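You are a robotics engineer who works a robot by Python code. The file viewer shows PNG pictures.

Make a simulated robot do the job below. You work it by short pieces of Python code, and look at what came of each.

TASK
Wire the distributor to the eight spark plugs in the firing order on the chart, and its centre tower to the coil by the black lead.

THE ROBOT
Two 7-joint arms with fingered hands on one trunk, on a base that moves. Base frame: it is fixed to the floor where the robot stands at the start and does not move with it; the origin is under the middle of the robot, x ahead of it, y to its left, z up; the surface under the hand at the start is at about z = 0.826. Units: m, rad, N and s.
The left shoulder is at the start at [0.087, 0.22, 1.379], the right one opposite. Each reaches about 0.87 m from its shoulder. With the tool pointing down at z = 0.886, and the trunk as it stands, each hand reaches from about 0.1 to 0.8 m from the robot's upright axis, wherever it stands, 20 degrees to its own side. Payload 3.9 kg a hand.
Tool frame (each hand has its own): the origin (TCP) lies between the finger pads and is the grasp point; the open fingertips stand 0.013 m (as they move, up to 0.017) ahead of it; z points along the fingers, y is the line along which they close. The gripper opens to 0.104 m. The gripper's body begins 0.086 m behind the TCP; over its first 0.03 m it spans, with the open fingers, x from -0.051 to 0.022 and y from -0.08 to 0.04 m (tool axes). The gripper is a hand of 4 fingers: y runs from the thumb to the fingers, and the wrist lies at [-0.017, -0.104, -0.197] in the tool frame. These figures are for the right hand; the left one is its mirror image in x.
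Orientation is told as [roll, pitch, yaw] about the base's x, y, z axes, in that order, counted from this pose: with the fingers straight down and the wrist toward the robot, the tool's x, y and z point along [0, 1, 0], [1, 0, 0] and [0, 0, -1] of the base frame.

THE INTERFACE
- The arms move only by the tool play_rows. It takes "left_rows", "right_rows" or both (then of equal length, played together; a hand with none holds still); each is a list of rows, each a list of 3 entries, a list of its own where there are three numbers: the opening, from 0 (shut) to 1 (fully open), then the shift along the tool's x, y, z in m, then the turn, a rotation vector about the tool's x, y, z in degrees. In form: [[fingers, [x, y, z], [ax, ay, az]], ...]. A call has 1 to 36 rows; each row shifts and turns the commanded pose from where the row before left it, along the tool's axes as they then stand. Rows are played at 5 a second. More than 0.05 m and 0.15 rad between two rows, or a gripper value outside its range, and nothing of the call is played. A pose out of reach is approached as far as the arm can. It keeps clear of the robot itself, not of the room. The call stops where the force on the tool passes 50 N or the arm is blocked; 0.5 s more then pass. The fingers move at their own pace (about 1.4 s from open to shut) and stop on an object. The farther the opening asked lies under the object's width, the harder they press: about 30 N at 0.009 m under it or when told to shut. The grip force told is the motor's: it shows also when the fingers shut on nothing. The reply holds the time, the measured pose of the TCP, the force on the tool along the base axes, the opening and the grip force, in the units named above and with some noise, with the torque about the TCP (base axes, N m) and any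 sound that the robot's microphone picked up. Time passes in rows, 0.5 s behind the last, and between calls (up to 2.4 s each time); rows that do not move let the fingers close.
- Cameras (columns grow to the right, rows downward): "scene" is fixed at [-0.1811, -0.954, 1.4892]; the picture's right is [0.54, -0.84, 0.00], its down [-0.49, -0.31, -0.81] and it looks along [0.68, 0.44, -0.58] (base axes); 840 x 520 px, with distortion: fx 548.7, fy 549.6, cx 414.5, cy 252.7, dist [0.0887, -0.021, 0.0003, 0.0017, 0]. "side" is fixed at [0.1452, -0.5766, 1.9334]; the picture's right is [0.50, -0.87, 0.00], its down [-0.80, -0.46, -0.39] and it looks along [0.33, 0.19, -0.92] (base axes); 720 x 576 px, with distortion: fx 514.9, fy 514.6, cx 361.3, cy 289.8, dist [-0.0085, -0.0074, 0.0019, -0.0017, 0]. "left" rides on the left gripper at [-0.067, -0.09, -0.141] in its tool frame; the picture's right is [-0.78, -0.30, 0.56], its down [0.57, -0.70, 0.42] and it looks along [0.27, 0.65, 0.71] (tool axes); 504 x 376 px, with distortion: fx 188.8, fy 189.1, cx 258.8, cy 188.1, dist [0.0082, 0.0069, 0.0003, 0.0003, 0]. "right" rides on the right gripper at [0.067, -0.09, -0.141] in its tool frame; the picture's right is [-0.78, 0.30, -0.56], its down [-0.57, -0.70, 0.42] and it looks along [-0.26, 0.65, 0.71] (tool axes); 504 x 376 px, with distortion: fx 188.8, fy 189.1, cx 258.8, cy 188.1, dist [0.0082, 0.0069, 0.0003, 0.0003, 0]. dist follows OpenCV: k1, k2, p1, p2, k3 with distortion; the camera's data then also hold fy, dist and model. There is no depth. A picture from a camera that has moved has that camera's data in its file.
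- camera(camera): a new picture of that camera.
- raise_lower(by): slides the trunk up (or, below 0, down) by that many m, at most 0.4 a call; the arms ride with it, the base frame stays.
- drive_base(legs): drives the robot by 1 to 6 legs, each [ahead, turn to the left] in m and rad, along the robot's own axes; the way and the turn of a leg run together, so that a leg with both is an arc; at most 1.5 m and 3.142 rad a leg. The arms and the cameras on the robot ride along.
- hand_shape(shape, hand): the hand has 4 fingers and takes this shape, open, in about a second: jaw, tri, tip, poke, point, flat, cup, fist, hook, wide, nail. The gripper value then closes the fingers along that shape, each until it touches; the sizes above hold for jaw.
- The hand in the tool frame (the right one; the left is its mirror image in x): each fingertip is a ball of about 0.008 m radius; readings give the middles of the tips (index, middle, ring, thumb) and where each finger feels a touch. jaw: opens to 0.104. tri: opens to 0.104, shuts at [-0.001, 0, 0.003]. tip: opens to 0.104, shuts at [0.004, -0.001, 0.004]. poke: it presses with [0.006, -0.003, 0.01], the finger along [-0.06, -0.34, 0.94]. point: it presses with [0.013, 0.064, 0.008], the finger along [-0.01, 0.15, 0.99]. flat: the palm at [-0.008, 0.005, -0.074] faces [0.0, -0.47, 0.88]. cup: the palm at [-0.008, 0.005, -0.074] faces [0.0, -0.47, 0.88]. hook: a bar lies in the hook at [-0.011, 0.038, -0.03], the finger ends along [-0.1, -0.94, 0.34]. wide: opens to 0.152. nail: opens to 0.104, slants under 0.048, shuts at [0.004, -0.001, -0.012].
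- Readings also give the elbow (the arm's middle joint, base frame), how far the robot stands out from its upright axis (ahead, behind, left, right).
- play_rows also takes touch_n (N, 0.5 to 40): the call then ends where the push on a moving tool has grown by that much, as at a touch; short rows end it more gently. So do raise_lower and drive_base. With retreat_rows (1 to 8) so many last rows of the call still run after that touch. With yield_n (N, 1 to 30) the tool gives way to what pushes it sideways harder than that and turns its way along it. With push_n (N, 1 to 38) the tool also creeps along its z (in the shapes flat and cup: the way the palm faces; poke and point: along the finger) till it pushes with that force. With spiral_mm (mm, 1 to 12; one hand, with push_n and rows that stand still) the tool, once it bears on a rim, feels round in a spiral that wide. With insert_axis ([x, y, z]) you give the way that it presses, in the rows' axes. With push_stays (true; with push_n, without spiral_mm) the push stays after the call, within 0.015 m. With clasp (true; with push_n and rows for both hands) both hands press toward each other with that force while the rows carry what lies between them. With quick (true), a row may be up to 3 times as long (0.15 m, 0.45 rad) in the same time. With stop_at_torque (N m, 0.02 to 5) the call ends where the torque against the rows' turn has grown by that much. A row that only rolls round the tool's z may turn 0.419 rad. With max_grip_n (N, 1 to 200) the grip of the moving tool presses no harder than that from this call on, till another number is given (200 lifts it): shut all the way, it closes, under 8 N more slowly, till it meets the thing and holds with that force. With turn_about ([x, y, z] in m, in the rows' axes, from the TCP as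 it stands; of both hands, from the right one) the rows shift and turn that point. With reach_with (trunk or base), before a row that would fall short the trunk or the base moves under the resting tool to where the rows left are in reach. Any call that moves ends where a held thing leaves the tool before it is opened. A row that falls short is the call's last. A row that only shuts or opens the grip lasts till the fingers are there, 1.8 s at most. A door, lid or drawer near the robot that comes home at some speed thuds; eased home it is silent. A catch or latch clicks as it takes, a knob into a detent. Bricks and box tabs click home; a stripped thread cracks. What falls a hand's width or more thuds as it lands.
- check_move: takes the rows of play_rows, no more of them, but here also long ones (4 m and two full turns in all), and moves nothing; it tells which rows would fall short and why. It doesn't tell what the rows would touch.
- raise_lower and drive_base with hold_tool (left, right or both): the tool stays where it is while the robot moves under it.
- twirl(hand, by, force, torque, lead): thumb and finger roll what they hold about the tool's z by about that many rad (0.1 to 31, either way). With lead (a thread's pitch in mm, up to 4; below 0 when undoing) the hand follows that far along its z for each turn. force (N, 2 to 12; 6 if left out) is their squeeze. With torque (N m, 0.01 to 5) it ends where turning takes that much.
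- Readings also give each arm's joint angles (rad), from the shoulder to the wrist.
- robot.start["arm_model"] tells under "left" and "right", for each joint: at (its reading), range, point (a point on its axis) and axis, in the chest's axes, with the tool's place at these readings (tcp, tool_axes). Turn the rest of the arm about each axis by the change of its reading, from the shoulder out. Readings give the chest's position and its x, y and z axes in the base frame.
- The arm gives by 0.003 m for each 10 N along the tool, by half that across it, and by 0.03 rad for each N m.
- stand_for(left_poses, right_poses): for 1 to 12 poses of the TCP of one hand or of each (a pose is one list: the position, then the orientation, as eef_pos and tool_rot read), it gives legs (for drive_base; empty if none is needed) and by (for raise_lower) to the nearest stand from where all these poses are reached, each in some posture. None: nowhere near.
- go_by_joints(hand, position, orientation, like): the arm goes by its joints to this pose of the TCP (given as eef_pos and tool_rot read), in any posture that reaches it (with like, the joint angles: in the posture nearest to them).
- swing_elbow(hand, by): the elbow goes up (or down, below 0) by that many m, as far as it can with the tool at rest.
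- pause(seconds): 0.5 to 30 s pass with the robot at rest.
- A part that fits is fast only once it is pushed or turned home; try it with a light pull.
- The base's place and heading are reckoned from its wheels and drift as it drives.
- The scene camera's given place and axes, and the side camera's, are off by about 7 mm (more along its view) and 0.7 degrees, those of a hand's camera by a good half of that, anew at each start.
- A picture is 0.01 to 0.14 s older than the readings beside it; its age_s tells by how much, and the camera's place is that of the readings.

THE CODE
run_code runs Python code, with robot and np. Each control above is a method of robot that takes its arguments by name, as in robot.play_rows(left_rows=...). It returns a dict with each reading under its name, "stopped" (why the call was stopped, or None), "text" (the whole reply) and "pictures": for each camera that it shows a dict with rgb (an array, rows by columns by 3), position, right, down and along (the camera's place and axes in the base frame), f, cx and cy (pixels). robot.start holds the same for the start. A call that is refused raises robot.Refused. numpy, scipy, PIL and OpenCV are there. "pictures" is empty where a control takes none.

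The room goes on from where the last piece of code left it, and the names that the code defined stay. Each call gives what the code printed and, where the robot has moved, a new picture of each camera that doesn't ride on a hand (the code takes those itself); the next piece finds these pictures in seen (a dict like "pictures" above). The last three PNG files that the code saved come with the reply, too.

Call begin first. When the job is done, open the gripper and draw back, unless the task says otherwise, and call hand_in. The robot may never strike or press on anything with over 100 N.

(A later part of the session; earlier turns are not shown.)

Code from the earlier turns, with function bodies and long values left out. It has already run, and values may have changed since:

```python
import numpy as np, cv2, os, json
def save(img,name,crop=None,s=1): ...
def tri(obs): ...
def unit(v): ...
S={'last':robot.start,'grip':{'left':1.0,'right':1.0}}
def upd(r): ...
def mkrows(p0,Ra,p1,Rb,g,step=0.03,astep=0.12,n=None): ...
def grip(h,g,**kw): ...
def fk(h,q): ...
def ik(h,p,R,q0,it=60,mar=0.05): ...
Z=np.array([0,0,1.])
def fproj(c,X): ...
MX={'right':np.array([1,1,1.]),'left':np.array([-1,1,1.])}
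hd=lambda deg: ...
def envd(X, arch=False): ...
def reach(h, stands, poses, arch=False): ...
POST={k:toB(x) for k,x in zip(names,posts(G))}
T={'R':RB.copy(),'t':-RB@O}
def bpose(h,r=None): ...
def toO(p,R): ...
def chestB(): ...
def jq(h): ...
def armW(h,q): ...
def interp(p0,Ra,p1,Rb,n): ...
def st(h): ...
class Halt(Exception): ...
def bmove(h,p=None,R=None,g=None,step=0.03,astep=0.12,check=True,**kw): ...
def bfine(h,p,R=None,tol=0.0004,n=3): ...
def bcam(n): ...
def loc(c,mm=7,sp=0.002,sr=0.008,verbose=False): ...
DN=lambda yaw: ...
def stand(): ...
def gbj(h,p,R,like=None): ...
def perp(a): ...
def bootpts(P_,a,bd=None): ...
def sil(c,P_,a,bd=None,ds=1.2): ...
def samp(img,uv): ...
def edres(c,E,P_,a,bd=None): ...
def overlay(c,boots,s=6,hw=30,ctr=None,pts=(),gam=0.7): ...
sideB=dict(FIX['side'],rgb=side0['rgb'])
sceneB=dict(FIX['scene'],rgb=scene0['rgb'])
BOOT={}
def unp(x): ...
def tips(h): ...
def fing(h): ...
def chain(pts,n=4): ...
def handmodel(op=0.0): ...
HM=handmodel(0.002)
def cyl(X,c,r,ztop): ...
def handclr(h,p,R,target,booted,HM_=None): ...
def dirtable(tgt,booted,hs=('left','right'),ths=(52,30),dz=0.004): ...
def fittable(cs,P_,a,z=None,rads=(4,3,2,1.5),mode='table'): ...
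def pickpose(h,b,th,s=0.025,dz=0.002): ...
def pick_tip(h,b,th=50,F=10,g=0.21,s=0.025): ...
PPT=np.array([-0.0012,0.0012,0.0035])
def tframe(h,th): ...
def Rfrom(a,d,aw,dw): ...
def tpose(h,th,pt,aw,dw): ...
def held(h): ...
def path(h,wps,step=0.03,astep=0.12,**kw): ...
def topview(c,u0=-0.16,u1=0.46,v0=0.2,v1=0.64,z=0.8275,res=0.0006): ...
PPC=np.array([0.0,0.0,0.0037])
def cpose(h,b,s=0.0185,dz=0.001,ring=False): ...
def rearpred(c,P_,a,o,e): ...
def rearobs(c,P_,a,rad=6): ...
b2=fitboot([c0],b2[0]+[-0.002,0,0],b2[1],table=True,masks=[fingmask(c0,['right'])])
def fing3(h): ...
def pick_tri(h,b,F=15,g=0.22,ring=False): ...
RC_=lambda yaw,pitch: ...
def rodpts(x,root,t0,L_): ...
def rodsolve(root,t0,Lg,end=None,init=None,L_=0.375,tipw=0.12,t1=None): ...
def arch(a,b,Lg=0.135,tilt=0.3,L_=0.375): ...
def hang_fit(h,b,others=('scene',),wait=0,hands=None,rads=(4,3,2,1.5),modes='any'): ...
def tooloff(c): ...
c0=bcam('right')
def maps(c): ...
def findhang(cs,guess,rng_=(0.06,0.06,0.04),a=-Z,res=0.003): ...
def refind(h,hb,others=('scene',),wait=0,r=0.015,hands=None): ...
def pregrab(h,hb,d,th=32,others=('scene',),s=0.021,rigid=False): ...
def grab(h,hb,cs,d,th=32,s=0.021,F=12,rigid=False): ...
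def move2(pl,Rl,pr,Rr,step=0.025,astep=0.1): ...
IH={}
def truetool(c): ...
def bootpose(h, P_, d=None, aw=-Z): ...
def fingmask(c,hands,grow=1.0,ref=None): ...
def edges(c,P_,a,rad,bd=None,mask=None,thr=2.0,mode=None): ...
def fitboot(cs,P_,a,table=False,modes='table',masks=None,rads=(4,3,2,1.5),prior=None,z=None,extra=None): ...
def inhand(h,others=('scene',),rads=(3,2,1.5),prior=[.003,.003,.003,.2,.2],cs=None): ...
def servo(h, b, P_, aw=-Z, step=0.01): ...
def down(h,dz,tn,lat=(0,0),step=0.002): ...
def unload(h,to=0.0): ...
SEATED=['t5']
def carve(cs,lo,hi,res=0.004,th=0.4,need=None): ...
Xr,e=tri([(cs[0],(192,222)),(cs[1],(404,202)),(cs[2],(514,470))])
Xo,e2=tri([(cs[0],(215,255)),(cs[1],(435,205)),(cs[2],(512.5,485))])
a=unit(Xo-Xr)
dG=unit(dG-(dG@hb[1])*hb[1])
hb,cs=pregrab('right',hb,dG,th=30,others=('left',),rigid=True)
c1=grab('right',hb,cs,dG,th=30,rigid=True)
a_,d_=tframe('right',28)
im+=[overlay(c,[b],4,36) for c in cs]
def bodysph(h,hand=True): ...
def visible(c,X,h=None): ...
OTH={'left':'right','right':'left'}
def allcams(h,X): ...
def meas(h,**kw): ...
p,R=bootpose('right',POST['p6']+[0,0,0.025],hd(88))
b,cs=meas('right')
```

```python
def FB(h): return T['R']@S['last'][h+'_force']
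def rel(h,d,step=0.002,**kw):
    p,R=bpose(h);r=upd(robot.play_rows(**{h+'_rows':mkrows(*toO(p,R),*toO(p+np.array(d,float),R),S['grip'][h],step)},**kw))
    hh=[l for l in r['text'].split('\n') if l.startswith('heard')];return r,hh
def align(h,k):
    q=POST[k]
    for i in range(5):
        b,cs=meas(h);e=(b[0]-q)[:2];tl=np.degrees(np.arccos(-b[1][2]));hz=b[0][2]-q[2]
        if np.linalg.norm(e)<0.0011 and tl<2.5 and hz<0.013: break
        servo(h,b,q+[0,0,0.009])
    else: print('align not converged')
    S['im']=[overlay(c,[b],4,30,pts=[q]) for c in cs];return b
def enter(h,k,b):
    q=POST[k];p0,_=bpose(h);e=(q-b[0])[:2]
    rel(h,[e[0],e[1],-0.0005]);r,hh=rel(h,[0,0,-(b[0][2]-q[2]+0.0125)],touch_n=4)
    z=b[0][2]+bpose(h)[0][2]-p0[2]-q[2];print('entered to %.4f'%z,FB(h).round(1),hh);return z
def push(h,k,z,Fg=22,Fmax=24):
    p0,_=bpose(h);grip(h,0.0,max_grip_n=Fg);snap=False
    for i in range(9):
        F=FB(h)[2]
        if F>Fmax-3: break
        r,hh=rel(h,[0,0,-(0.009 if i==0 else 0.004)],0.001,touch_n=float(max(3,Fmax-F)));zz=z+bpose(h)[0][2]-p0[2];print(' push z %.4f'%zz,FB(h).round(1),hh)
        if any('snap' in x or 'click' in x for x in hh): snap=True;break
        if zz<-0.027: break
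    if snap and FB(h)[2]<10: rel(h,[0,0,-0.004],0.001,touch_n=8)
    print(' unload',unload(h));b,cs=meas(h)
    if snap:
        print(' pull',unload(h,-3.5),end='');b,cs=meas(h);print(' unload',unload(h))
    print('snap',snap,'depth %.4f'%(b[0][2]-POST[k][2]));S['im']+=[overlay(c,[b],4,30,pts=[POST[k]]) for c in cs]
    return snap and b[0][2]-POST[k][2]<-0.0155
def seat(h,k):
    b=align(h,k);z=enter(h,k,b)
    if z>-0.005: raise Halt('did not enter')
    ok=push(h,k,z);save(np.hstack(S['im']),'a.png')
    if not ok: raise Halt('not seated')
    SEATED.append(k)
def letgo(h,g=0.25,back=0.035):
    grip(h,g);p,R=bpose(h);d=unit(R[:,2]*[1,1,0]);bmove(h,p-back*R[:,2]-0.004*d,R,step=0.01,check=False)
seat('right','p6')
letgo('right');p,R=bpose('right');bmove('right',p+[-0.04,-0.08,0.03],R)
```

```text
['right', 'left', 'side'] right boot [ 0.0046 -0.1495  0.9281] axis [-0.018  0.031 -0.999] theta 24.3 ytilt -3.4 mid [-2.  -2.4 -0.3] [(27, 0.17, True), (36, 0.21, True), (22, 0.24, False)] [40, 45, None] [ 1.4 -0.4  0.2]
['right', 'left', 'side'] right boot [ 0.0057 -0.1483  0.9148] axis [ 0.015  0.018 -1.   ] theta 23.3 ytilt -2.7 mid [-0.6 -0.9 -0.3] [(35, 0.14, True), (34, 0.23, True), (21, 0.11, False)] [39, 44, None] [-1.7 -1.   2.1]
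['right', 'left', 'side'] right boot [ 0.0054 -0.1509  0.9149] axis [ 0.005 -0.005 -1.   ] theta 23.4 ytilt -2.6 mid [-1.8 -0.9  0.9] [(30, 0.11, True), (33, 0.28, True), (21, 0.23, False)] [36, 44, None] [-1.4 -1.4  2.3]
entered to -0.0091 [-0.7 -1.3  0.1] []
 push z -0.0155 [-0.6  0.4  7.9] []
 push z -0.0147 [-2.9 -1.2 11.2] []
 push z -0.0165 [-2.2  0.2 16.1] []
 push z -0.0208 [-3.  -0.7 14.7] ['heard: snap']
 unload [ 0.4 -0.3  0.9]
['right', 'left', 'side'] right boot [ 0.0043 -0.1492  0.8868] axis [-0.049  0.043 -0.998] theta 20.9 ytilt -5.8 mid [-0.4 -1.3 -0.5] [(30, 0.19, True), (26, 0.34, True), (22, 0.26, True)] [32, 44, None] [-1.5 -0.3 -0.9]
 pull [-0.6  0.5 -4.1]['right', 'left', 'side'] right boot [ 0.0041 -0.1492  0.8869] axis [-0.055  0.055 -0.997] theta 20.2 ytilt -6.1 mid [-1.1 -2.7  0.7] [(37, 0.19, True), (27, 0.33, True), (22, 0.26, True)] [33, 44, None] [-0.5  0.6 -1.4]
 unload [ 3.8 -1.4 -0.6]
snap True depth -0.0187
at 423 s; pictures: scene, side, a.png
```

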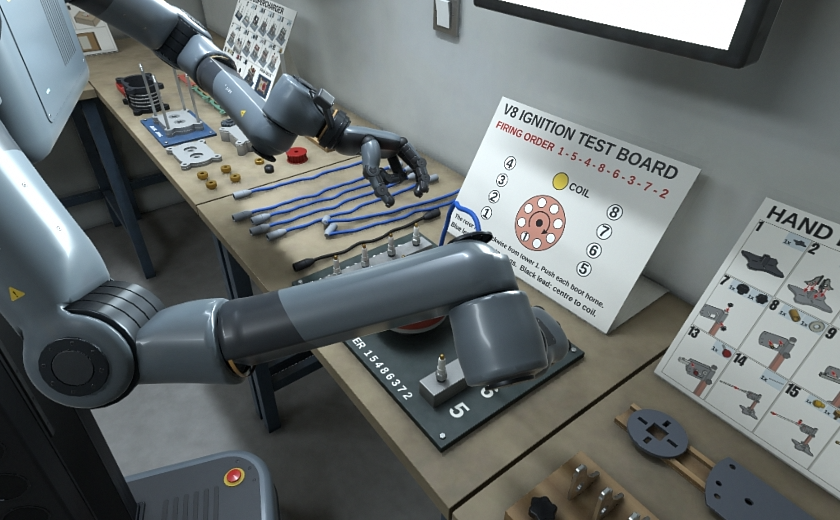

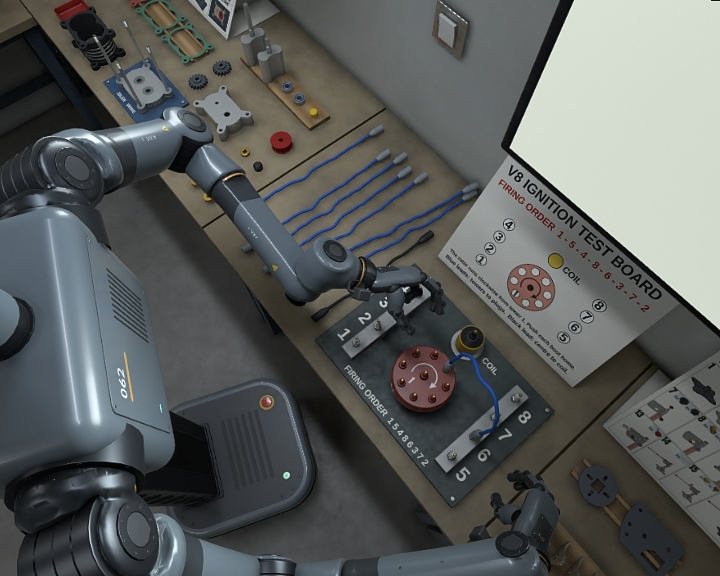

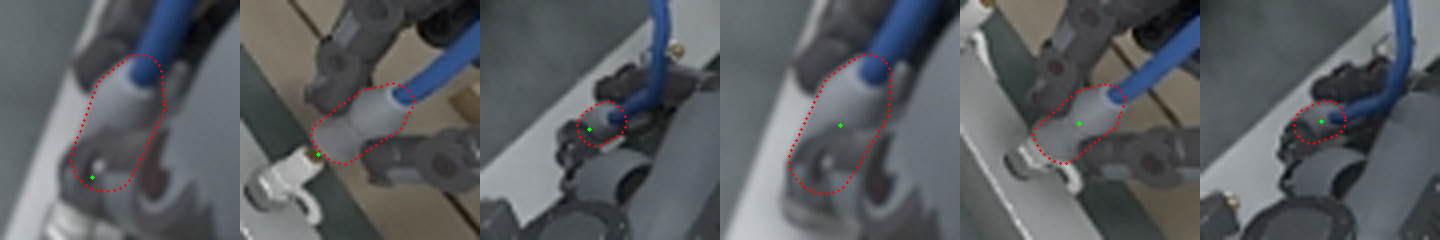

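```python
ARCH={}
def archpts(k1,k2,L_=0.375):
    a=POST[k1]+[0,0,0.024];b=POST[k2]+[0,0,0.024];t=np.linspace(0,1,30)[:,None]
    for hh in np.arange(0.05,0.4,0.004):
        X=(1-t)**3*a+3*(1-t)**2*t*(a+hh*Z)+3*(1-t)*t**2*(b+hh*Z)+t**3*b
        if np.linalg.norm(np.diff(X,axis=0),axis=1).sum()>L_: break
    return X
ARCH['t5']=archpts('t5','p6');print(ARCH['t5'][:,2].max())
def archclr(h,path_,qs):
    if not ARCH: return 1,1
    A_=np.vstack(list(ARCH.values()));c,Rc=chestB();ch=1;ca=1
    for (p,R),q in zip(path_,qs):
        X=p+(HM[:,:3]*MX[h])@R.T;ch=min(ch,(np.linalg.norm(X[:,None]-A_[None],axis=2)-HM[:,3:4]).min())
        pts=fk(h,q)[2]@Rc.T+c;sp=np.array(chain([(pts[3],.065),(pts[5],.05)],8));ca=min(ca,(np.linalg.norm(sp[:,None,:3]-A_[None],axis=2)-sp[:,3:4]).min())
    return ch-0.004,ca-0.004
AM_=[0.02]
def sim(h,path_,q=None):
    c,Rc=chestB();q=jq(h) if q is None else q;qs=[];es=[]
    for p,R in path_:
        q,e=ik(h,Rc.T@(p-c),Rc.T@R,q,40,0.02);qs.append(q);es.append(e)
    X,rad=armW(h,np.array(qs));ch,ca=archclr(h,path_,qs)
    if min(ch,ca)<AM_[0]: raise Halt(f'not moved: {h} arch clearance hand {ch:.3f} arm {ca:.3f}')
    return np.array(qs),max(es),(envd(X)-rad).min()
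TP=lambda h,th,d:tpose(h,th,[0,0,0],-Z,hd(d))[1]
b=fittable([sideB,sceneB],*BOOT['Kn'],mode='any');print(b);BOOT['Kn']=b
p,R=cpose('left',b);print(reach('left',[stand()],[(p,R),(p+[0,0,0.1],R)]))
grip('left',0.24)
path('left',[([0.05,0.25,1.08],DN(0)),([0.0,0.28,1.02],DN(45)),(p+[0,0,0.12],R)]);print(st('left'))
path('left',[(p+[0,0,0.04],R)]);bfine('left',p+[0,0,0.04],R);print(st('left'))
c0=bcam('left');b2=fitboot([c0],*b,table=True,modes='any',masks=[fingmask(c0,['left'],1,b)],rads=(3,2,1.5));print(b2,S['fit'])
save(overlay(c0,[b2],5,45,pts=tips('left')),'a.png')
```

```text
1.1056101626280792
(array([-0.0882,  0.2653,  0.8275]), array([-0.9999,  0.0134,  0.    ]))
(array([[0.1058, 0.2315]]), array([[[ 0.99  ,  0.5193, -1.6805,  1.3384, -2.0011,  1.6001, -0.0316],
        [ 1.0887,  0.6892, -1.5775,  1.6378, -1.9204,  1.7757,  0.0304]]]))
Traceback (most recent call last):
  File "code68", line 29, in <module>
    path('left',[([0.05,0.25,1.08],DN(0)),([0.0,0.28,1.02],DN(45)),(p+[0,0,0.12],R)]);print(st('left'))
    ~~~~^^^^^^^^^^^^^^^^^^^^^^^^^^^^^^^^^^^^^^^^^^^^^^^^^^^^^^^^^^^^^^^^^^^^^^^^^^^^^
  File "code39", line 14, in path
    if 'every row' not in t: raise Halt('not moved: '+t)
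                             ^^^^^^^^^^^^^^^^^^^^^^^^^^^
Halt: not moved: left hand would fall short: row 18, 19, 20, 21 (row 18: joint 6, 7 at its end (1 is at the shoulder); short by 0.015 m and 0.122 rad; another posture of the arm reaches the last pose; with reach_with the robot looks for a place from which the rows are in reach)
at 425 s; pictures: scene, side
```

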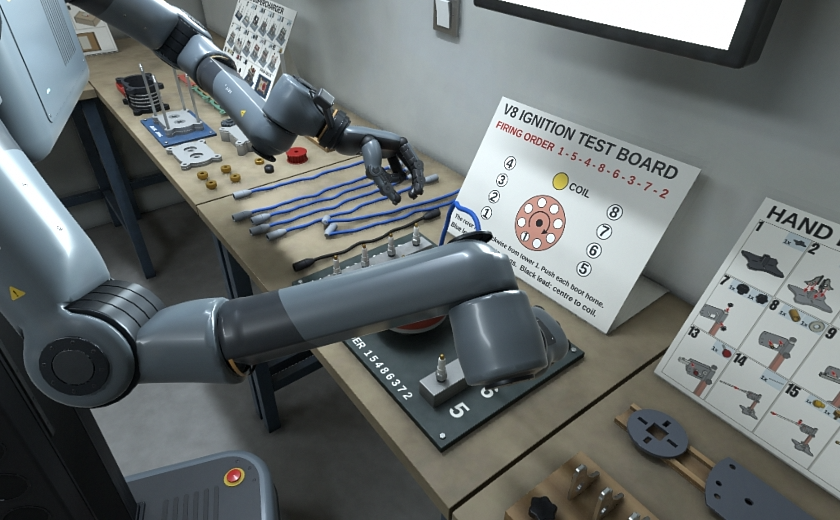

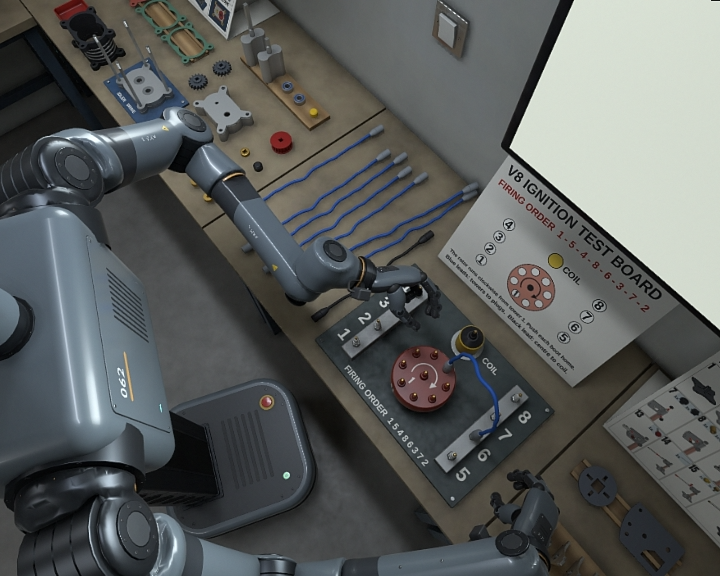

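```python
p,R=cpose('left',b,ring=True,s=0.0165);print(reach('left',[stand()],[(p,R),(p+[0,0,0.1],R)])[0])
def cpose(h,b,s=0.0185,dz=0.001,ring=False):
    if ring: s=0.0165
    R=Rfrom(*tframe(h,90),-b[1] if ring else b[1],-Z);return b[0]-s*b[1]+[0,0,dz]-R@PPC,R
print('L',reach('left',[stand()],[(np.array(x),TP('left',t,d)) for x,t,d in[([0.1,0.35,1.28],50,-160),([0.1,0.35,1.4],50,-160),([0.02,0.45,1.2],0,-190),([0.03,0.38,1.03],-25,-205),([0.03,0.38,1.0],32,-70)]])[0])
print('R',reach('right',[stand()],[(np.array(x),TP('right',t,d)) for x,t,d in[([0.1,0.35,1.0],32,80),([0.12,0.2,1.2],0,100),([0.12,0.24,1.33],-20,115)]])[0])
for L_ in(0.275,0.375):
    for tl in(25,45,60):
        X,T_=rodsolve(np.zeros(3),np.array([np.sin(np.radians(tl)),0,np.cos(np.radians(tl))]),0.135,L_=L_);print(L_,tl,X[-1].round(3),T_[-1].round(2))
path('left',[([0.02,0.25,1.08],DN(-45)),(p+[0,0,0.12],R)]);print(st('left'))
path('left',[(p+[0,0,0.04],R)]);bfine('left',p+[0,0,0.04],R);print(st('left'))
c0=bcam('left');b2=fitboot([c0],*b,table=True,modes='any',masks=[fingmask(c0,['left'],1,b)],rads=(3,2,1.5));print(b2,S['fit'])
save(overlay(c0,[b2],5,45,pts=tips('left')),'a.png')
```

```text
[[0.9029 0.6063]]
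L [[0.3725 0.2663 0.4874 0.5735 0.2353]]
R [[0.4549 0.6677 0.542 ]]
0.275 25 [ 0.19  -0.    -0.132] [ 0.44 -0.   -0.9 ]
0.275 45 [ 0.176  0.    -0.166] [ 0.36 -0.   -0.93]
0.275 60 [ 0.162  0.    -0.188] [ 0.31 -0.   -0.95]
0.375 25 [ 0.161 -0.    -0.271] [ 0.12 -0.   -0.99]
0.375 45 [ 0.147  0.    -0.295] [ 0.1  0.  -1. ]
0.375 60 [ 0.135 -0.    -0.312] [ 0.08 -0.   -1.  ]
left p[-0.0723  0.2652  0.9518] F[0.5 0.1 0.6] w0.0264 gf0.0 q[ 1.   1.4 -1.8  2.3  0.6 -0.3  0.3] elb[-0.1   0.64  1.36] clr0.190 stop=None
left p[-0.0724  0.2642  0.8709] F[-0.5  0.1 -0.8] w0.0264 gf0.2 q[ 0.7  1.2 -1.7  2.   0.5 -0.2  0.3] elb[-0.11  0.63  1.29] clr0.130 stop=None
(array([-0.0893,  0.2667,  0.8275]), array([-0.9999,  0.0131,  0.    ])) [(57, 0.37, False)]
at 432 s; pictures: scene, side, a.png
```

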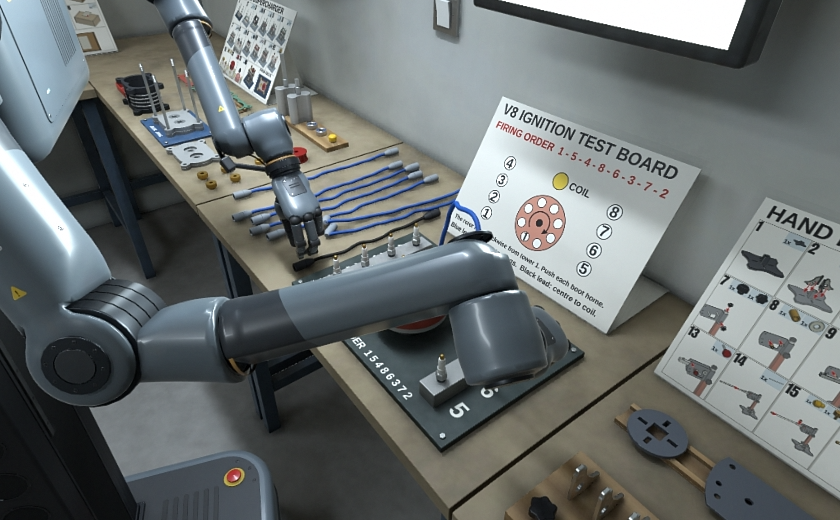

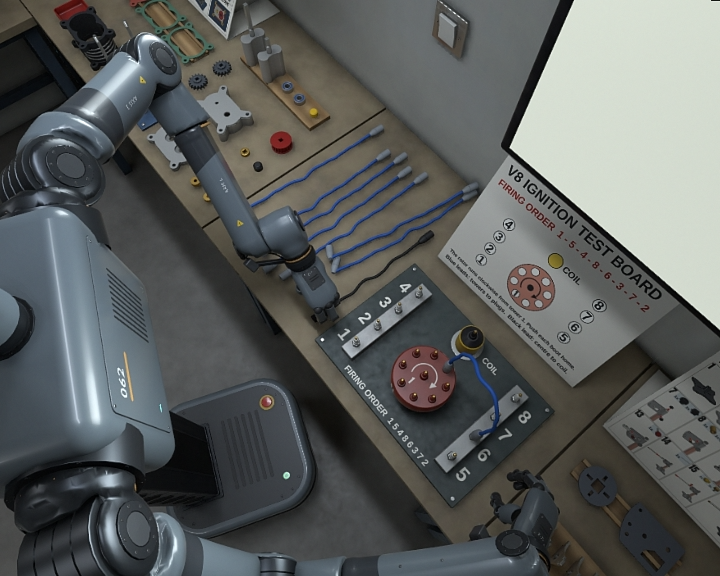

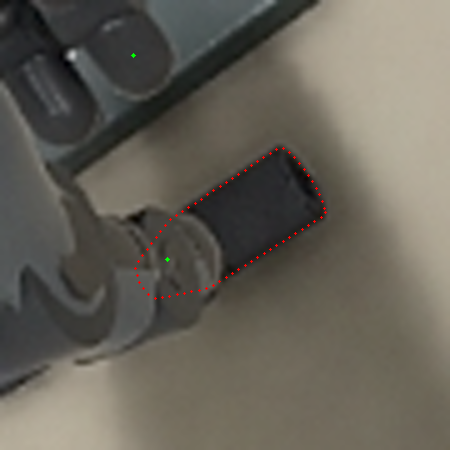

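```python
BLACK=[True]
_findhang=findhang
def findhang(cs,guess,rng_=(0.06,0.06,0.04),a=-Z,res=0.003):
    if not BLACK[0]: return _findhang(cs,guess,rng_,a,res)
    g=np.stack(np.meshgrid(*[np.arange(-r,r+1e-6,res) for r in rng_],indexing='ij'),-1).reshape(-1,3)+guess;sc_=np.zeros(len(g))
    for c in cs:
        f=c['rgb'].astype(np.float32);m=f.mean(2);dk=cv2.GaussianBlur(np.clip((95-m)/30,0,1)*np.clip((12-(f[...,0]-f[...,2]))/8,0,1)*np.clip((10-(f[...,1]-f[...,0]))/5,0,1),(0,0),0.6);H,Wd=m.shape
        def look(off):
            uv=np.round(fproj(c,g+off)).astype(int);ok=(uv[:,0]>=0)&(uv[:,0]<Wd)&(uv[:,1]>=0)&(uv[:,1]<H);return np.where(ok,dk[np.clip(uv[:,1],0,H-1),np.clip(uv[:,0],0,Wd-1)],0)
        w=unit(guess-c['position']);sd_=unit(np.cross(a,w));fw=unit(a-(a@w)*w)
        sc_+=sum(look(-a*k+sd_*x) for k,x in[(0.003,.0055),(0.003,-.0055),(.016,0),(.028,.0055),(.028,-.0055),(.05,0)])/2-sum(look(-a*k+sd_*x) for k,x in[(.006,.0115),(.006,-.0115),(.026,.0115),(.026,-.0115),(.052,.008),(.052,-.008)])/3-0.7*look(fw*(0.003+0.0084*abs(a@w)))
    i=sc_.argmax();return (g[i],a),sc_[i]/len(cs)
grip('right',0.42)
path('right',[([-0.03,-0.26,1.19],TP('right',32,80)),([0.0,-0.03,1.19],TP('right',32,80))]);print(st('right'))
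pick_tri('left',b2,F=13,ring=True)
path('left',[([-0.03,0.272,0.97],DN(-90)),([0.04,0.275,1.09],TP('left',20,-175)),([0.06,0.28,1.19],TP('left',45,-165))],0.025)
path('left',[([0.05,0.33,1.31],TP('left',60,-160))],0.015,0.08);print(st('left'),fing3('left'))
path('right',[([0.08,0.2,1.15],TP('right',32,80)),([0.09,0.25,1.02],TP('right',32,80))]);print(st('right'))
cs=[loc(bcam('right')),bcam('scene'),bcam('side')]
hb,s_=findhang(cs,np.array([0.09,0.345,0.98]),(0.06,0.05,0.03));print(hb,s_)
hb=fitboot(cs,*hb,modes='any',rads=(3,2,1.5),prior=[.02,.02,.02,.2,.2]);print(hb,S['fit'])
save(np.hstack([overlay(c,[hb],5,30) for c in cs]),'a.png')
```

```text
right p[-0.0005 -0.0293  1.1895] F[-0.2  0.6  0.3] w0.0422 gf0.0 q[ 0.3  0.2 -0.1  2.2  0.7 -1.6  0.6] elb[-0.38 -0.07  1.12] clr0.278 stop=None
STOPPED stopped in row 10 (left hand): the force on the tool changed by as much as was asked; the commanded pose now lies on the row's line, as far along as the tool got
left p[-0.0733  0.2654  0.8321] F[-0.  -0.8  0.6] w0.0244 gf0.1 q[ 0.7 w0.0244 gf0.1 tips [-8.4, 18.9, 3.6][11.0, 18.6, 4.1][0.0, -19.9, 3.4] touch NoneNoneNone[-3.5, -24.1, 13.0] [0.8285 0.8287]
left p[-0.0732  0.2655  0.8321] F[-0.1  0.6  0.5] w0.0134 gf13.3 q[ 0. w0.0134 gf13.3 tips [-7.5, 13.7, 3.4][11.0, 12.4, 3.9][0.0, -15.9, 3.2] touch [-8.2, 7.9, 1.7][11.4, 6.6, 4.4]None[1.0, -10.1, 3.9]
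left p[-0.0727  0.2658  0.8508] F[-0.4 -0.4  1.1] w0.0131 gf13.2 q[ 0. w0.0131 gf13.2 tips [-7.5, 13.7, 3.4][11.0, 12.4, 3.9][0.0, -15.9, 3.2] touch [-8.2, 7.8, 1.9][11.0, 7.3, 4.1]None[-0.3, -9.8, 4.3]
left p[0.0482 0.3316 1.31  ] F[-0.5 -0.3 -0.3] w0.0131 gf13.0 q[ 1.   1.6 -0.9  1.6  2.9 -1.5 -0.2] elb[-0.12  0.66  1.42] clr0.194 stop=None w0.0131 gf13.0 tips [-7.5, 13.7, 3.4][11.0, 11.6, 3.6][0.3, -15.7, 2.9] touch [-7.2, 8.2, 1.5][11.1, 6.5, 3.5]None[0.5, -10.0, 4.4]
right p[0.0891 0.2487 1.0215] F[-0.3 -1.2  0.1] w0.0422 gf0.0 q[ 0.6  0.2 -1.   1.6  0.3 -0.9  1.3] elb[-0.32 -0.05  1.14] clr0.162 stop=None
(array([0.087, 0.349, 0.971]), array([-0., -0., -1.])) 2.6271897157033286
(array([0.0905, 0.3528, 0.9693]), array([ 0.0269,  0.0324, -0.9991])) [(60, 0.15, False), (40, 0.1, False), (29, 0.07, False)]
at 456 s; pictures: scene, side, a.png
```

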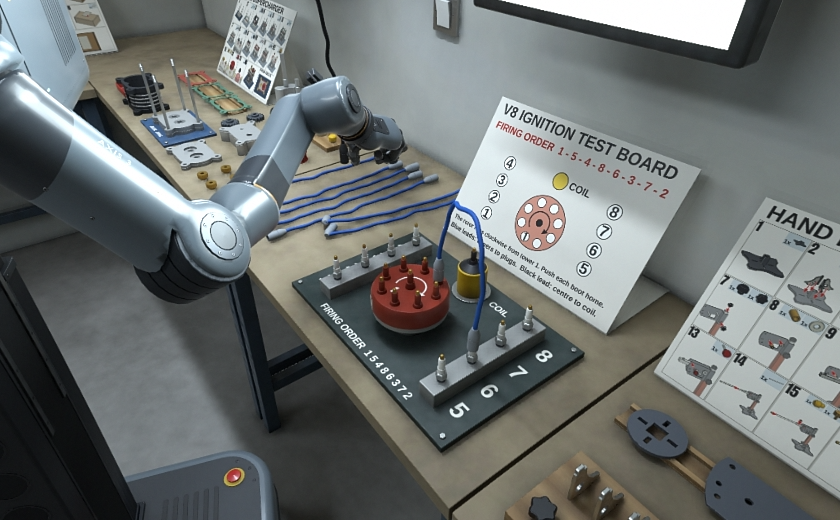

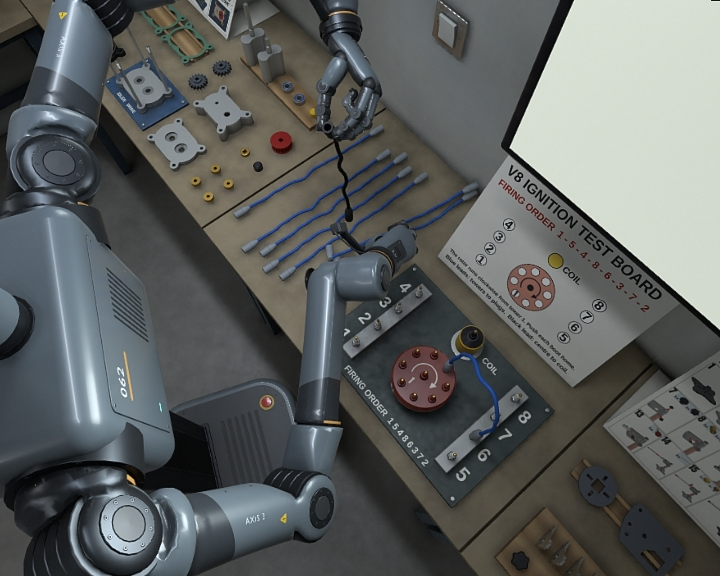

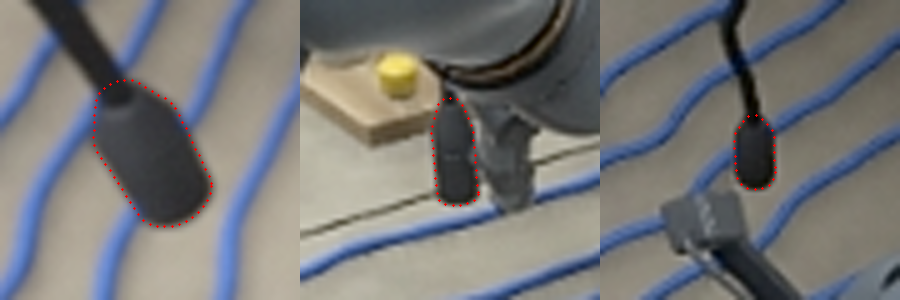

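```python
def refind(h,hb,others=None,wait=0,r=0.008,hands=None):
    if wait: upd(robot.pause(seconds=wait))
    cs=allcams(h,hb[0]-0.02*hb[1]);b=hb;s_=0
    if len(cs)>1: b,s_=findhang(cs,hb[0],(r,r,r),a=hb[1],res=0.002)
    b=fitboot(cs,*b,modes='any',masks=[fingmask(c,[h],1,b) for c in cs],rads=(3,2,1.5),prior=[.02,.02,.02,.1,.1] if len(cs)>1 else [.001,.001,.001,.04,.04]);print([c['name'] for c in cs],end='');return b,cs,s_
def take(h,hb,dd,th=32,s=0.023,rigid=True):
    d=hd(dd);d=unit(d-(d@hb[1])*hb[1])
    hb,cs=pregrab(h,hb,d,th=th,s=s,rigid=rigid);im=[overlay(c,[hb],4,30) for c in cs]
    c1=grab(h,hb,cs,d,th=th,s=s,rigid=rigid);im.append(overlay(loc(c1),[hb],4,30))
    a_,d_=tframe(h,th-5);IH[h]=(PPT*MX[h]+s*a_,a_)
    b,cs=meas(h);im+=[overlay(c,[b],4,30) for c in cs];save(np.hstack(im),'a.png')
    tc=S['last'].get(h+'_touch') or [None]*4
    if any(tc[i] is None for i in(0,1,3)): raise Halt('not on three tips')
take('right',hb,80);print(fing3('left'))
```

```text
['right', 'left', 'side']['right', 'left', 'side']hang (array([0.0905, 0.3523, 0.9689]), array([ 0.0062, -0.0071, -1.    ])) 2.83 [(66, 0.2, False), (37, 0.29, False), (30, 0.1, False)] moved 0.0002 1 nlm 21
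w0.0067 gf9.0 tips [7.6, 10.3, 5.2][-10.9, 11.7, 2.4][-0.7, -15.2, 3.8] touch [5.4, 6.7, 2.4][-7.5, 7.3, 4.2]None[-1.2, -8.7, 3.0]
['right', 'left'] right boot [0.0901 0.3521 0.9734] axis [ 0.086  0.027 -0.996] theta 29.5 ytilt 4.0 mid [-2.  -0.1  2.5] [(27, 0.3, False), (28, 0.45, False)] [17, 14] [ 0.1 -0.3  1. ]
w0.0131 gf12.6 tips [-7.5, 13.7, 3.4][11.0, 11.6, 3.6][0.3, -15.7, 2.9] touch [-8.1, 8.3, 2.1][11.2, 7.6, 3.1]None[-0.5, -10.6, 3.8]
at 464 s; pictures: scene, side, a.png
```

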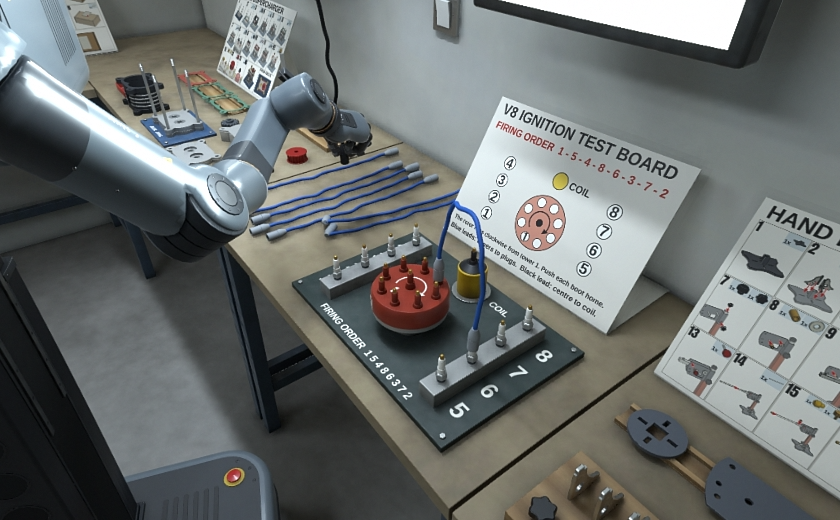

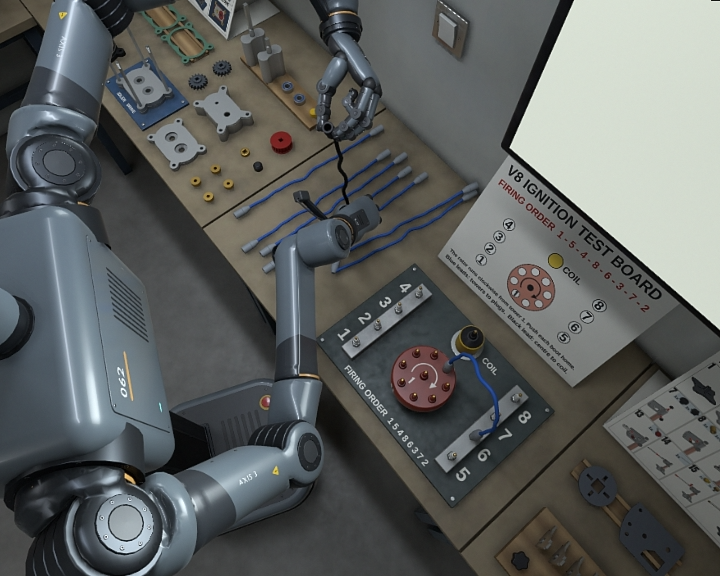

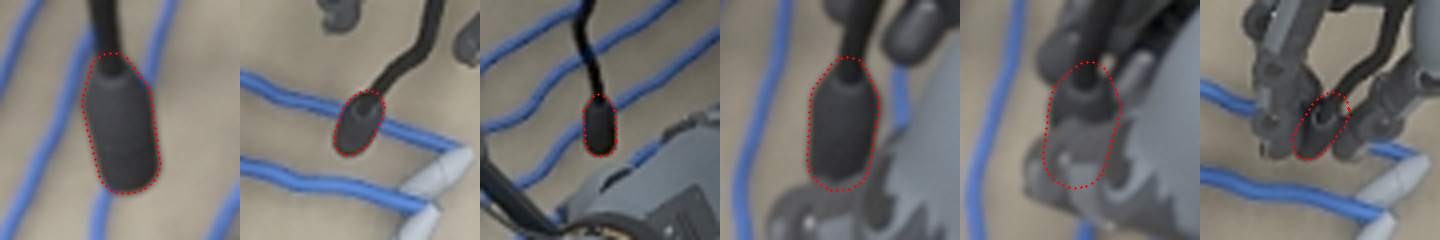

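```python
def hh_clr(pl,Rl,pr,Rr):
    XL=pl+(HM[:,:3]*MX['left'])@Rl.T;XR=pr+HM[:,:3]@Rr.T;return (np.linalg.norm(XL[:,None]-XR[None],axis=2)-HM[:,3][:,None]-HM[:,3][None]).min()
def path2(wps,step=0.03,astep=0.12,maxd=None):
    cur={h:bpose(h) for h in('left','right')};rows={'left':[],'right':[]};pp={'left':[],'right':[]}
    for pl,Rl,pr,Rr in wps:
        tg={'left':(np.array(pl,float),Rl),'right':(np.array(pr,float),Rr)};n=max(len(mkrows(*cur[h],*tg[h],0,step,astep)) for h in tg)
        for h in tg: rows[h]+=mkrows(*toO(*cur[h]),*toO(*tg[h]),S['grip'][h],n=n);pp[h]+=interp(*cur[h],*tg[h],4)
        cur=tg
    for h in pp:
        qs,e,cl=sim(h,pp[h])
        if cl<0.005: raise Halt(f'not moved: {h} clearance {cl:.3f}')
    c_=min(hh_clr(*a,*b) for a,b in zip(pp['left'],pp['right']));dm=max(np.linalg.norm(a[0]-b[0]) for a,b in zip(pp['left'][1:],pp['right'][1:]))
    if c_<0.015: raise Halt(f'not moved: hands {c_:.3f}')
    if maxd and dm>maxd: raise Halt(f'not moved: lead taut {dm:.3f}')
    kw={h+'_rows':rows[h] for h in rows};t=robot.check_move(**kw)['text'].split('\n')[0]
    if 'every row' not in t: raise Halt('not moved: '+t)
    r=upd(robot.play_rows(**kw))
    if r['stopped']: raise Halt(r['stopped'])
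path2([([0.03,0.42,1.25],TP('left',30,-175),[0.10,0.29,1.06],TP('right',25,90)),
       ([0.0,0.47,1.15],TP('left',0,-200),[0.11,0.24,1.17],TP('right',5,105)),
       ([0.0,0.445,1.10],TP('left',-5,-215),[0.11,0.22,1.24],TP('right',-15,115))],maxd=0.31)
print(st('left'),fing3('left'));print(st('right'),fing3('right'))
cs=[bcam('left'),bcam('right')];save(np.hstack([c['rgb'] for c in cs]),'a.png')
```

```text
left p[0.0024 0.4436 1.1007] F[ 0.6 -1.4  0.2] w0.0134 gf13.3 q[ 0.7  1.9 -1.   2.1  2.4 -1.1 -1.7] elb[-0.2   0.7   1.46] clr0.313 stop=None w0.0134 gf13.3 tips [-7.5, 13.7, 3.4][11.0, 11.6, 3.6][0.3, -15.7, 2.9] touch [-7.9, 7.5, 2.0][11.0, 6.6, 4.3]None[-0.5, -9.4, 4.1]
right p[0.1119 0.2158 1.2369] F[-0.9 -0.4 -1.8] w0.007 gf12.5 q[ 1.3  0.3 -1.1  1.7  0.8 -1.4  0.6] elb[-0.2  -0.07  1.33] clr0.156 stop=None w0.007 gf12.5 tips [7.6, 10.3, 5.2][-10.9, 11.7, 2.4][-1.2, -13.8, 2.8] touch [3.8, 6.5, 4.7][-9.3, 8.0, 4.1]None[-1.5, -7.8, 3.2]
at 468 s; pictures: scene, side, a.png
```

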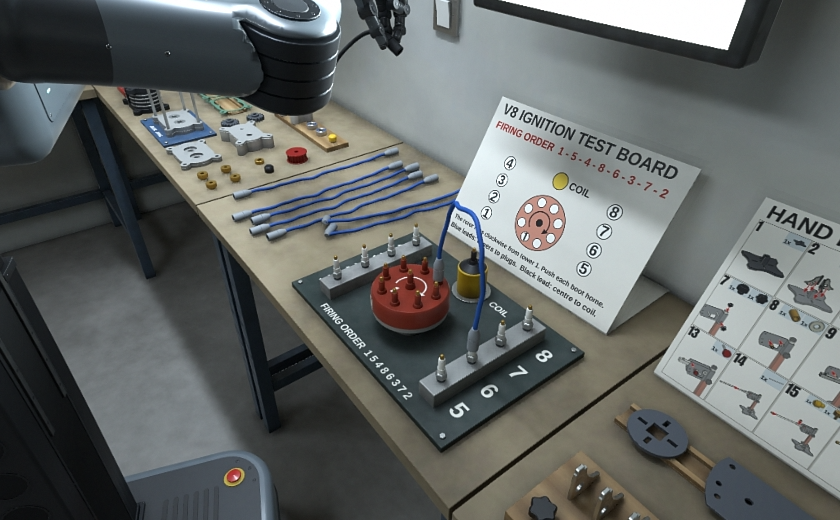

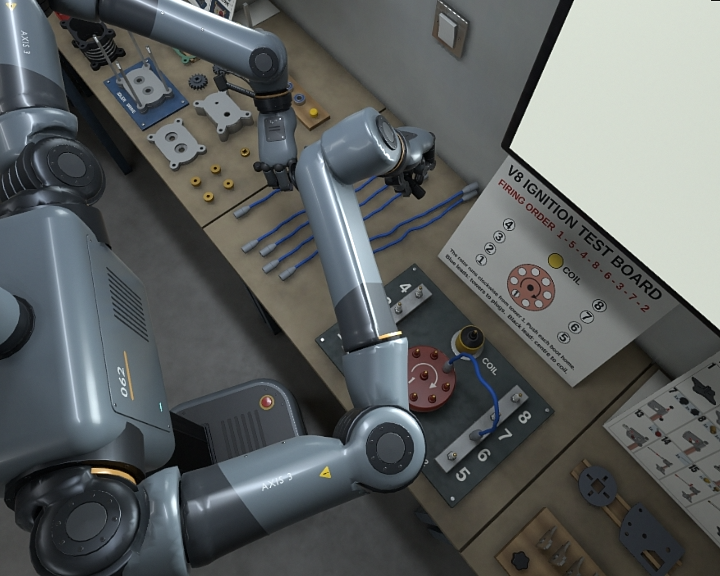

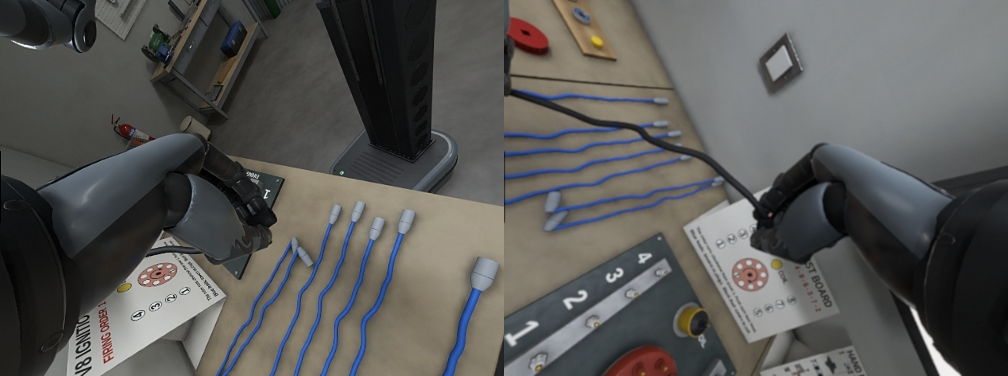

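```python
grip('left',0.45);p,R=bpose('left');bmove('left',p+[0.0,0.02,0.05],R)
path('right',[([0.08,0.08,1.22],TP('right',-5,95))],0.02);print(st('right'),fing3('right'))
gbj('left',[0.08,0.36,1.09],TP('left',32,-90),like=[0.3,0.9,-0.8,2.3,0.2,-1.2,1.8]);print(st('left'))
cs=[loc(bcam('left')),loc(bcam('right')),bcam('scene'),bcam('side')];g0=np.array([0.065,0.26,1.03])
cs=[c for c in cs if visible(c,g0,'left')]
best=max((findhang(cs,g0,(0.07,0.06,0.05),a=unit(a),res=0.004) for a in([0,0,-1],[0,0.4,-0.9])),key=lambda t:t[1]);hb=best[0];print(best,[c['name'] for c in cs])
hb=fitboot(cs,*hb,modes='any',rads=(4,3,2,1.5),prior=[.02,.02,.02,.3,.3]);print(hb,S['fit'],fing3('right'))
save(np.hstack([overlay(c,[hb],4,36) for c in cs]),'a.png')
```

```text
right p[0.0771 0.082  1.2208] F[-0.1  1.4 -0.9] w0.0062 gf12.4 q[ 1.1  0.6 -0.9  1.9  0.8 -1.5  0.8] elb[-0.26 -0.16  1.29] clr0.183 stop=None w0.0062 gf12.4 tips [7.8, 10.0, 5.1][-10.9, 11.7, 2.4][-2.3, -14.8, 3.8] touch [3.7, 5.6, 2.5][-9.6, 7.4, 4.4]None[-2.4, -8.7, 3.2]
left p[0.0807 0.3612 1.0909] F[-0.2  0.   0. ] w0.0463 gf0.0 q[-0.4  1.4 -0.1  2.3  0.5 -0.6  1.6] elb[-0.26  0.73  1.31] clr0.317 stop=None
((array([0.103, 0.296, 1.02 ]), array([ 0.    ,  0.4061, -0.9138])), np.float64(2.0019839853048325)) ['left', 'right', 'scene', 'side']
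(array([0.1054, 0.2955, 1.0157]), array([ 0.0566,  0.388 , -0.9199])) [(58, 0.37, False), (47, 0.13, False), (38, 0.69, False), (27, 0.75, False)] w0.0054 gf12.2 tips [7.8, 10.0, 5.1][-11.1, 12.6, 3.6][0.0, -13.8, 3.5] touch [5.3, 6.2, 4.1][-9.6, 7.7, 4.3]None[-1.3, -8.7, 3.6]
at 478 s; pictures: scene, side, a.png
```

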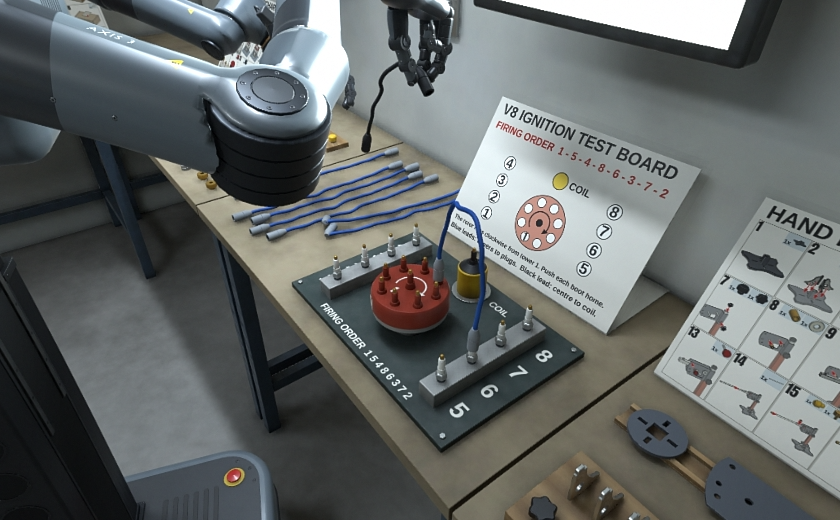

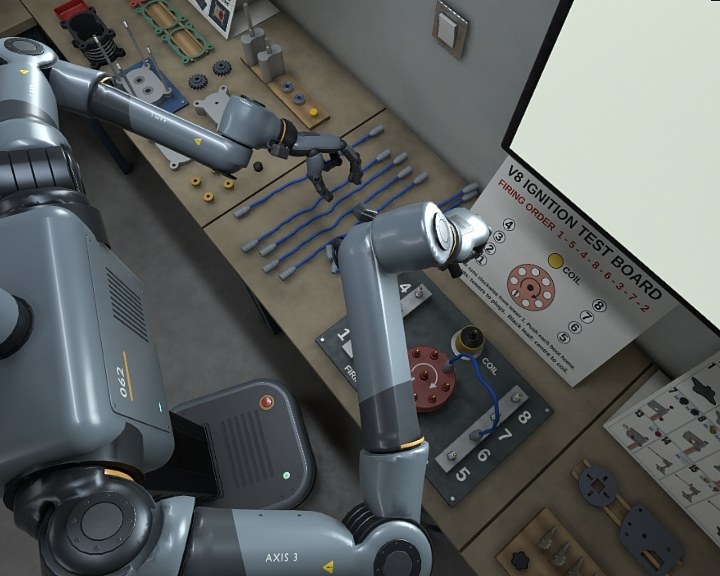

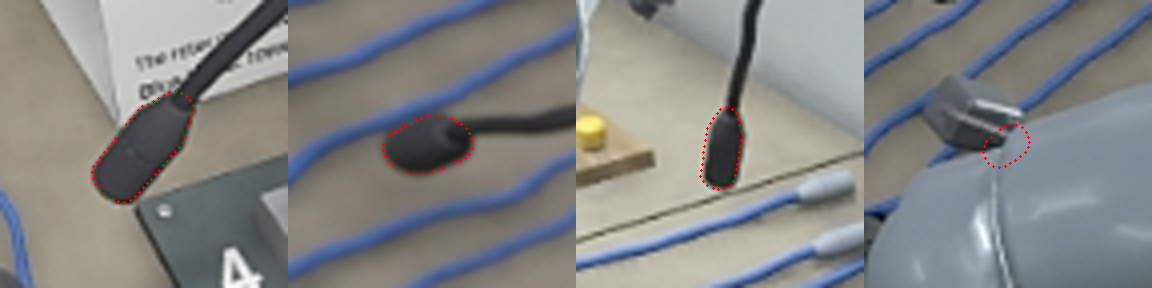

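```python
take('left',hb,-90,th=30,s=0.021);print(fing3('right'))
path2([([0.12,0.2,1.10],TP('left',28,-95),[0.05,0.06,1.2],TP('right',15,80))],maxd=0.3)
print(fing3('left'));print(fing3('right'))
cs=[loc(bcam('right')),loc(bcam('left')),bcam('scene')];p,R=bpose('right')
save(np.hstack([overlay(c,[],5,36,ctr=p,gam=0.5) for c in cs]),'b.png')
```

```text
['left', 'scene', 'right']['left', 'scene', 'right']['left', 'scene', 'right']['left', 'scene', 'right']['left', 'scene', 'right']hang (array([0.1011, 0.2787, 1.0089]), array([ 0.0546,  0.3163, -0.9471])) 2.82 [(66, 0.28, False), (40, 0.15, False), (44, 0.26, False)] moved 0.0079 4 nlm 26
w0.0098 gf8.5 tips [-6.5, 4.7, 2.5][11.6, 11.8, 4.2][-1.2, -15.1, 1.8] touch [-2.7, 3.0, -0.4][8.9, 7.5, 1.4]None[2.6, -9.3, 0.9]
['left', 'scene', 'right'] left boot [0.1085 0.2756 1.0116] axis [ 0.284  0.327 -0.901] theta 30.9 ytilt 13.4 mid [0.1 2.2 3.1] [(24, 0.62, False), (21, 0.73, False), (25, 0.35, False)] [36, None, 33] [-8.1 -1.9  2.2]
w0.0047 gf11.7 tips [7.5, 8.0, 3.6][-10.8, 13.4, 4.5][-0.3, -14.5, 2.8] touch [3.8, 4.8, 2.3][-8.1, 8.6, 5.2]None[-3.0, -8.0, 3.2]
w0.0068 gf8.8 tips [-7.2, 2.8, 3.4][11.7, 12.4, 3.5][-0.9, -13.6, 3.5] touch [-2.6, 1.9, 0.1][9.7, 6.8, 3.5]None[1.7, -9.1, 1.5]
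w0.0047 gf11.5 tips [7.5, 8.0, 3.6][-10.8, 13.4, 4.5][-0.8, -13.2, 3.8] touch [4.2, 5.5, 2.5][-8.6, 9.0, 4.7]None[-3.0, -7.6, 3.5]
at 496 s; pictures: scene, side, a.png, b.png
```

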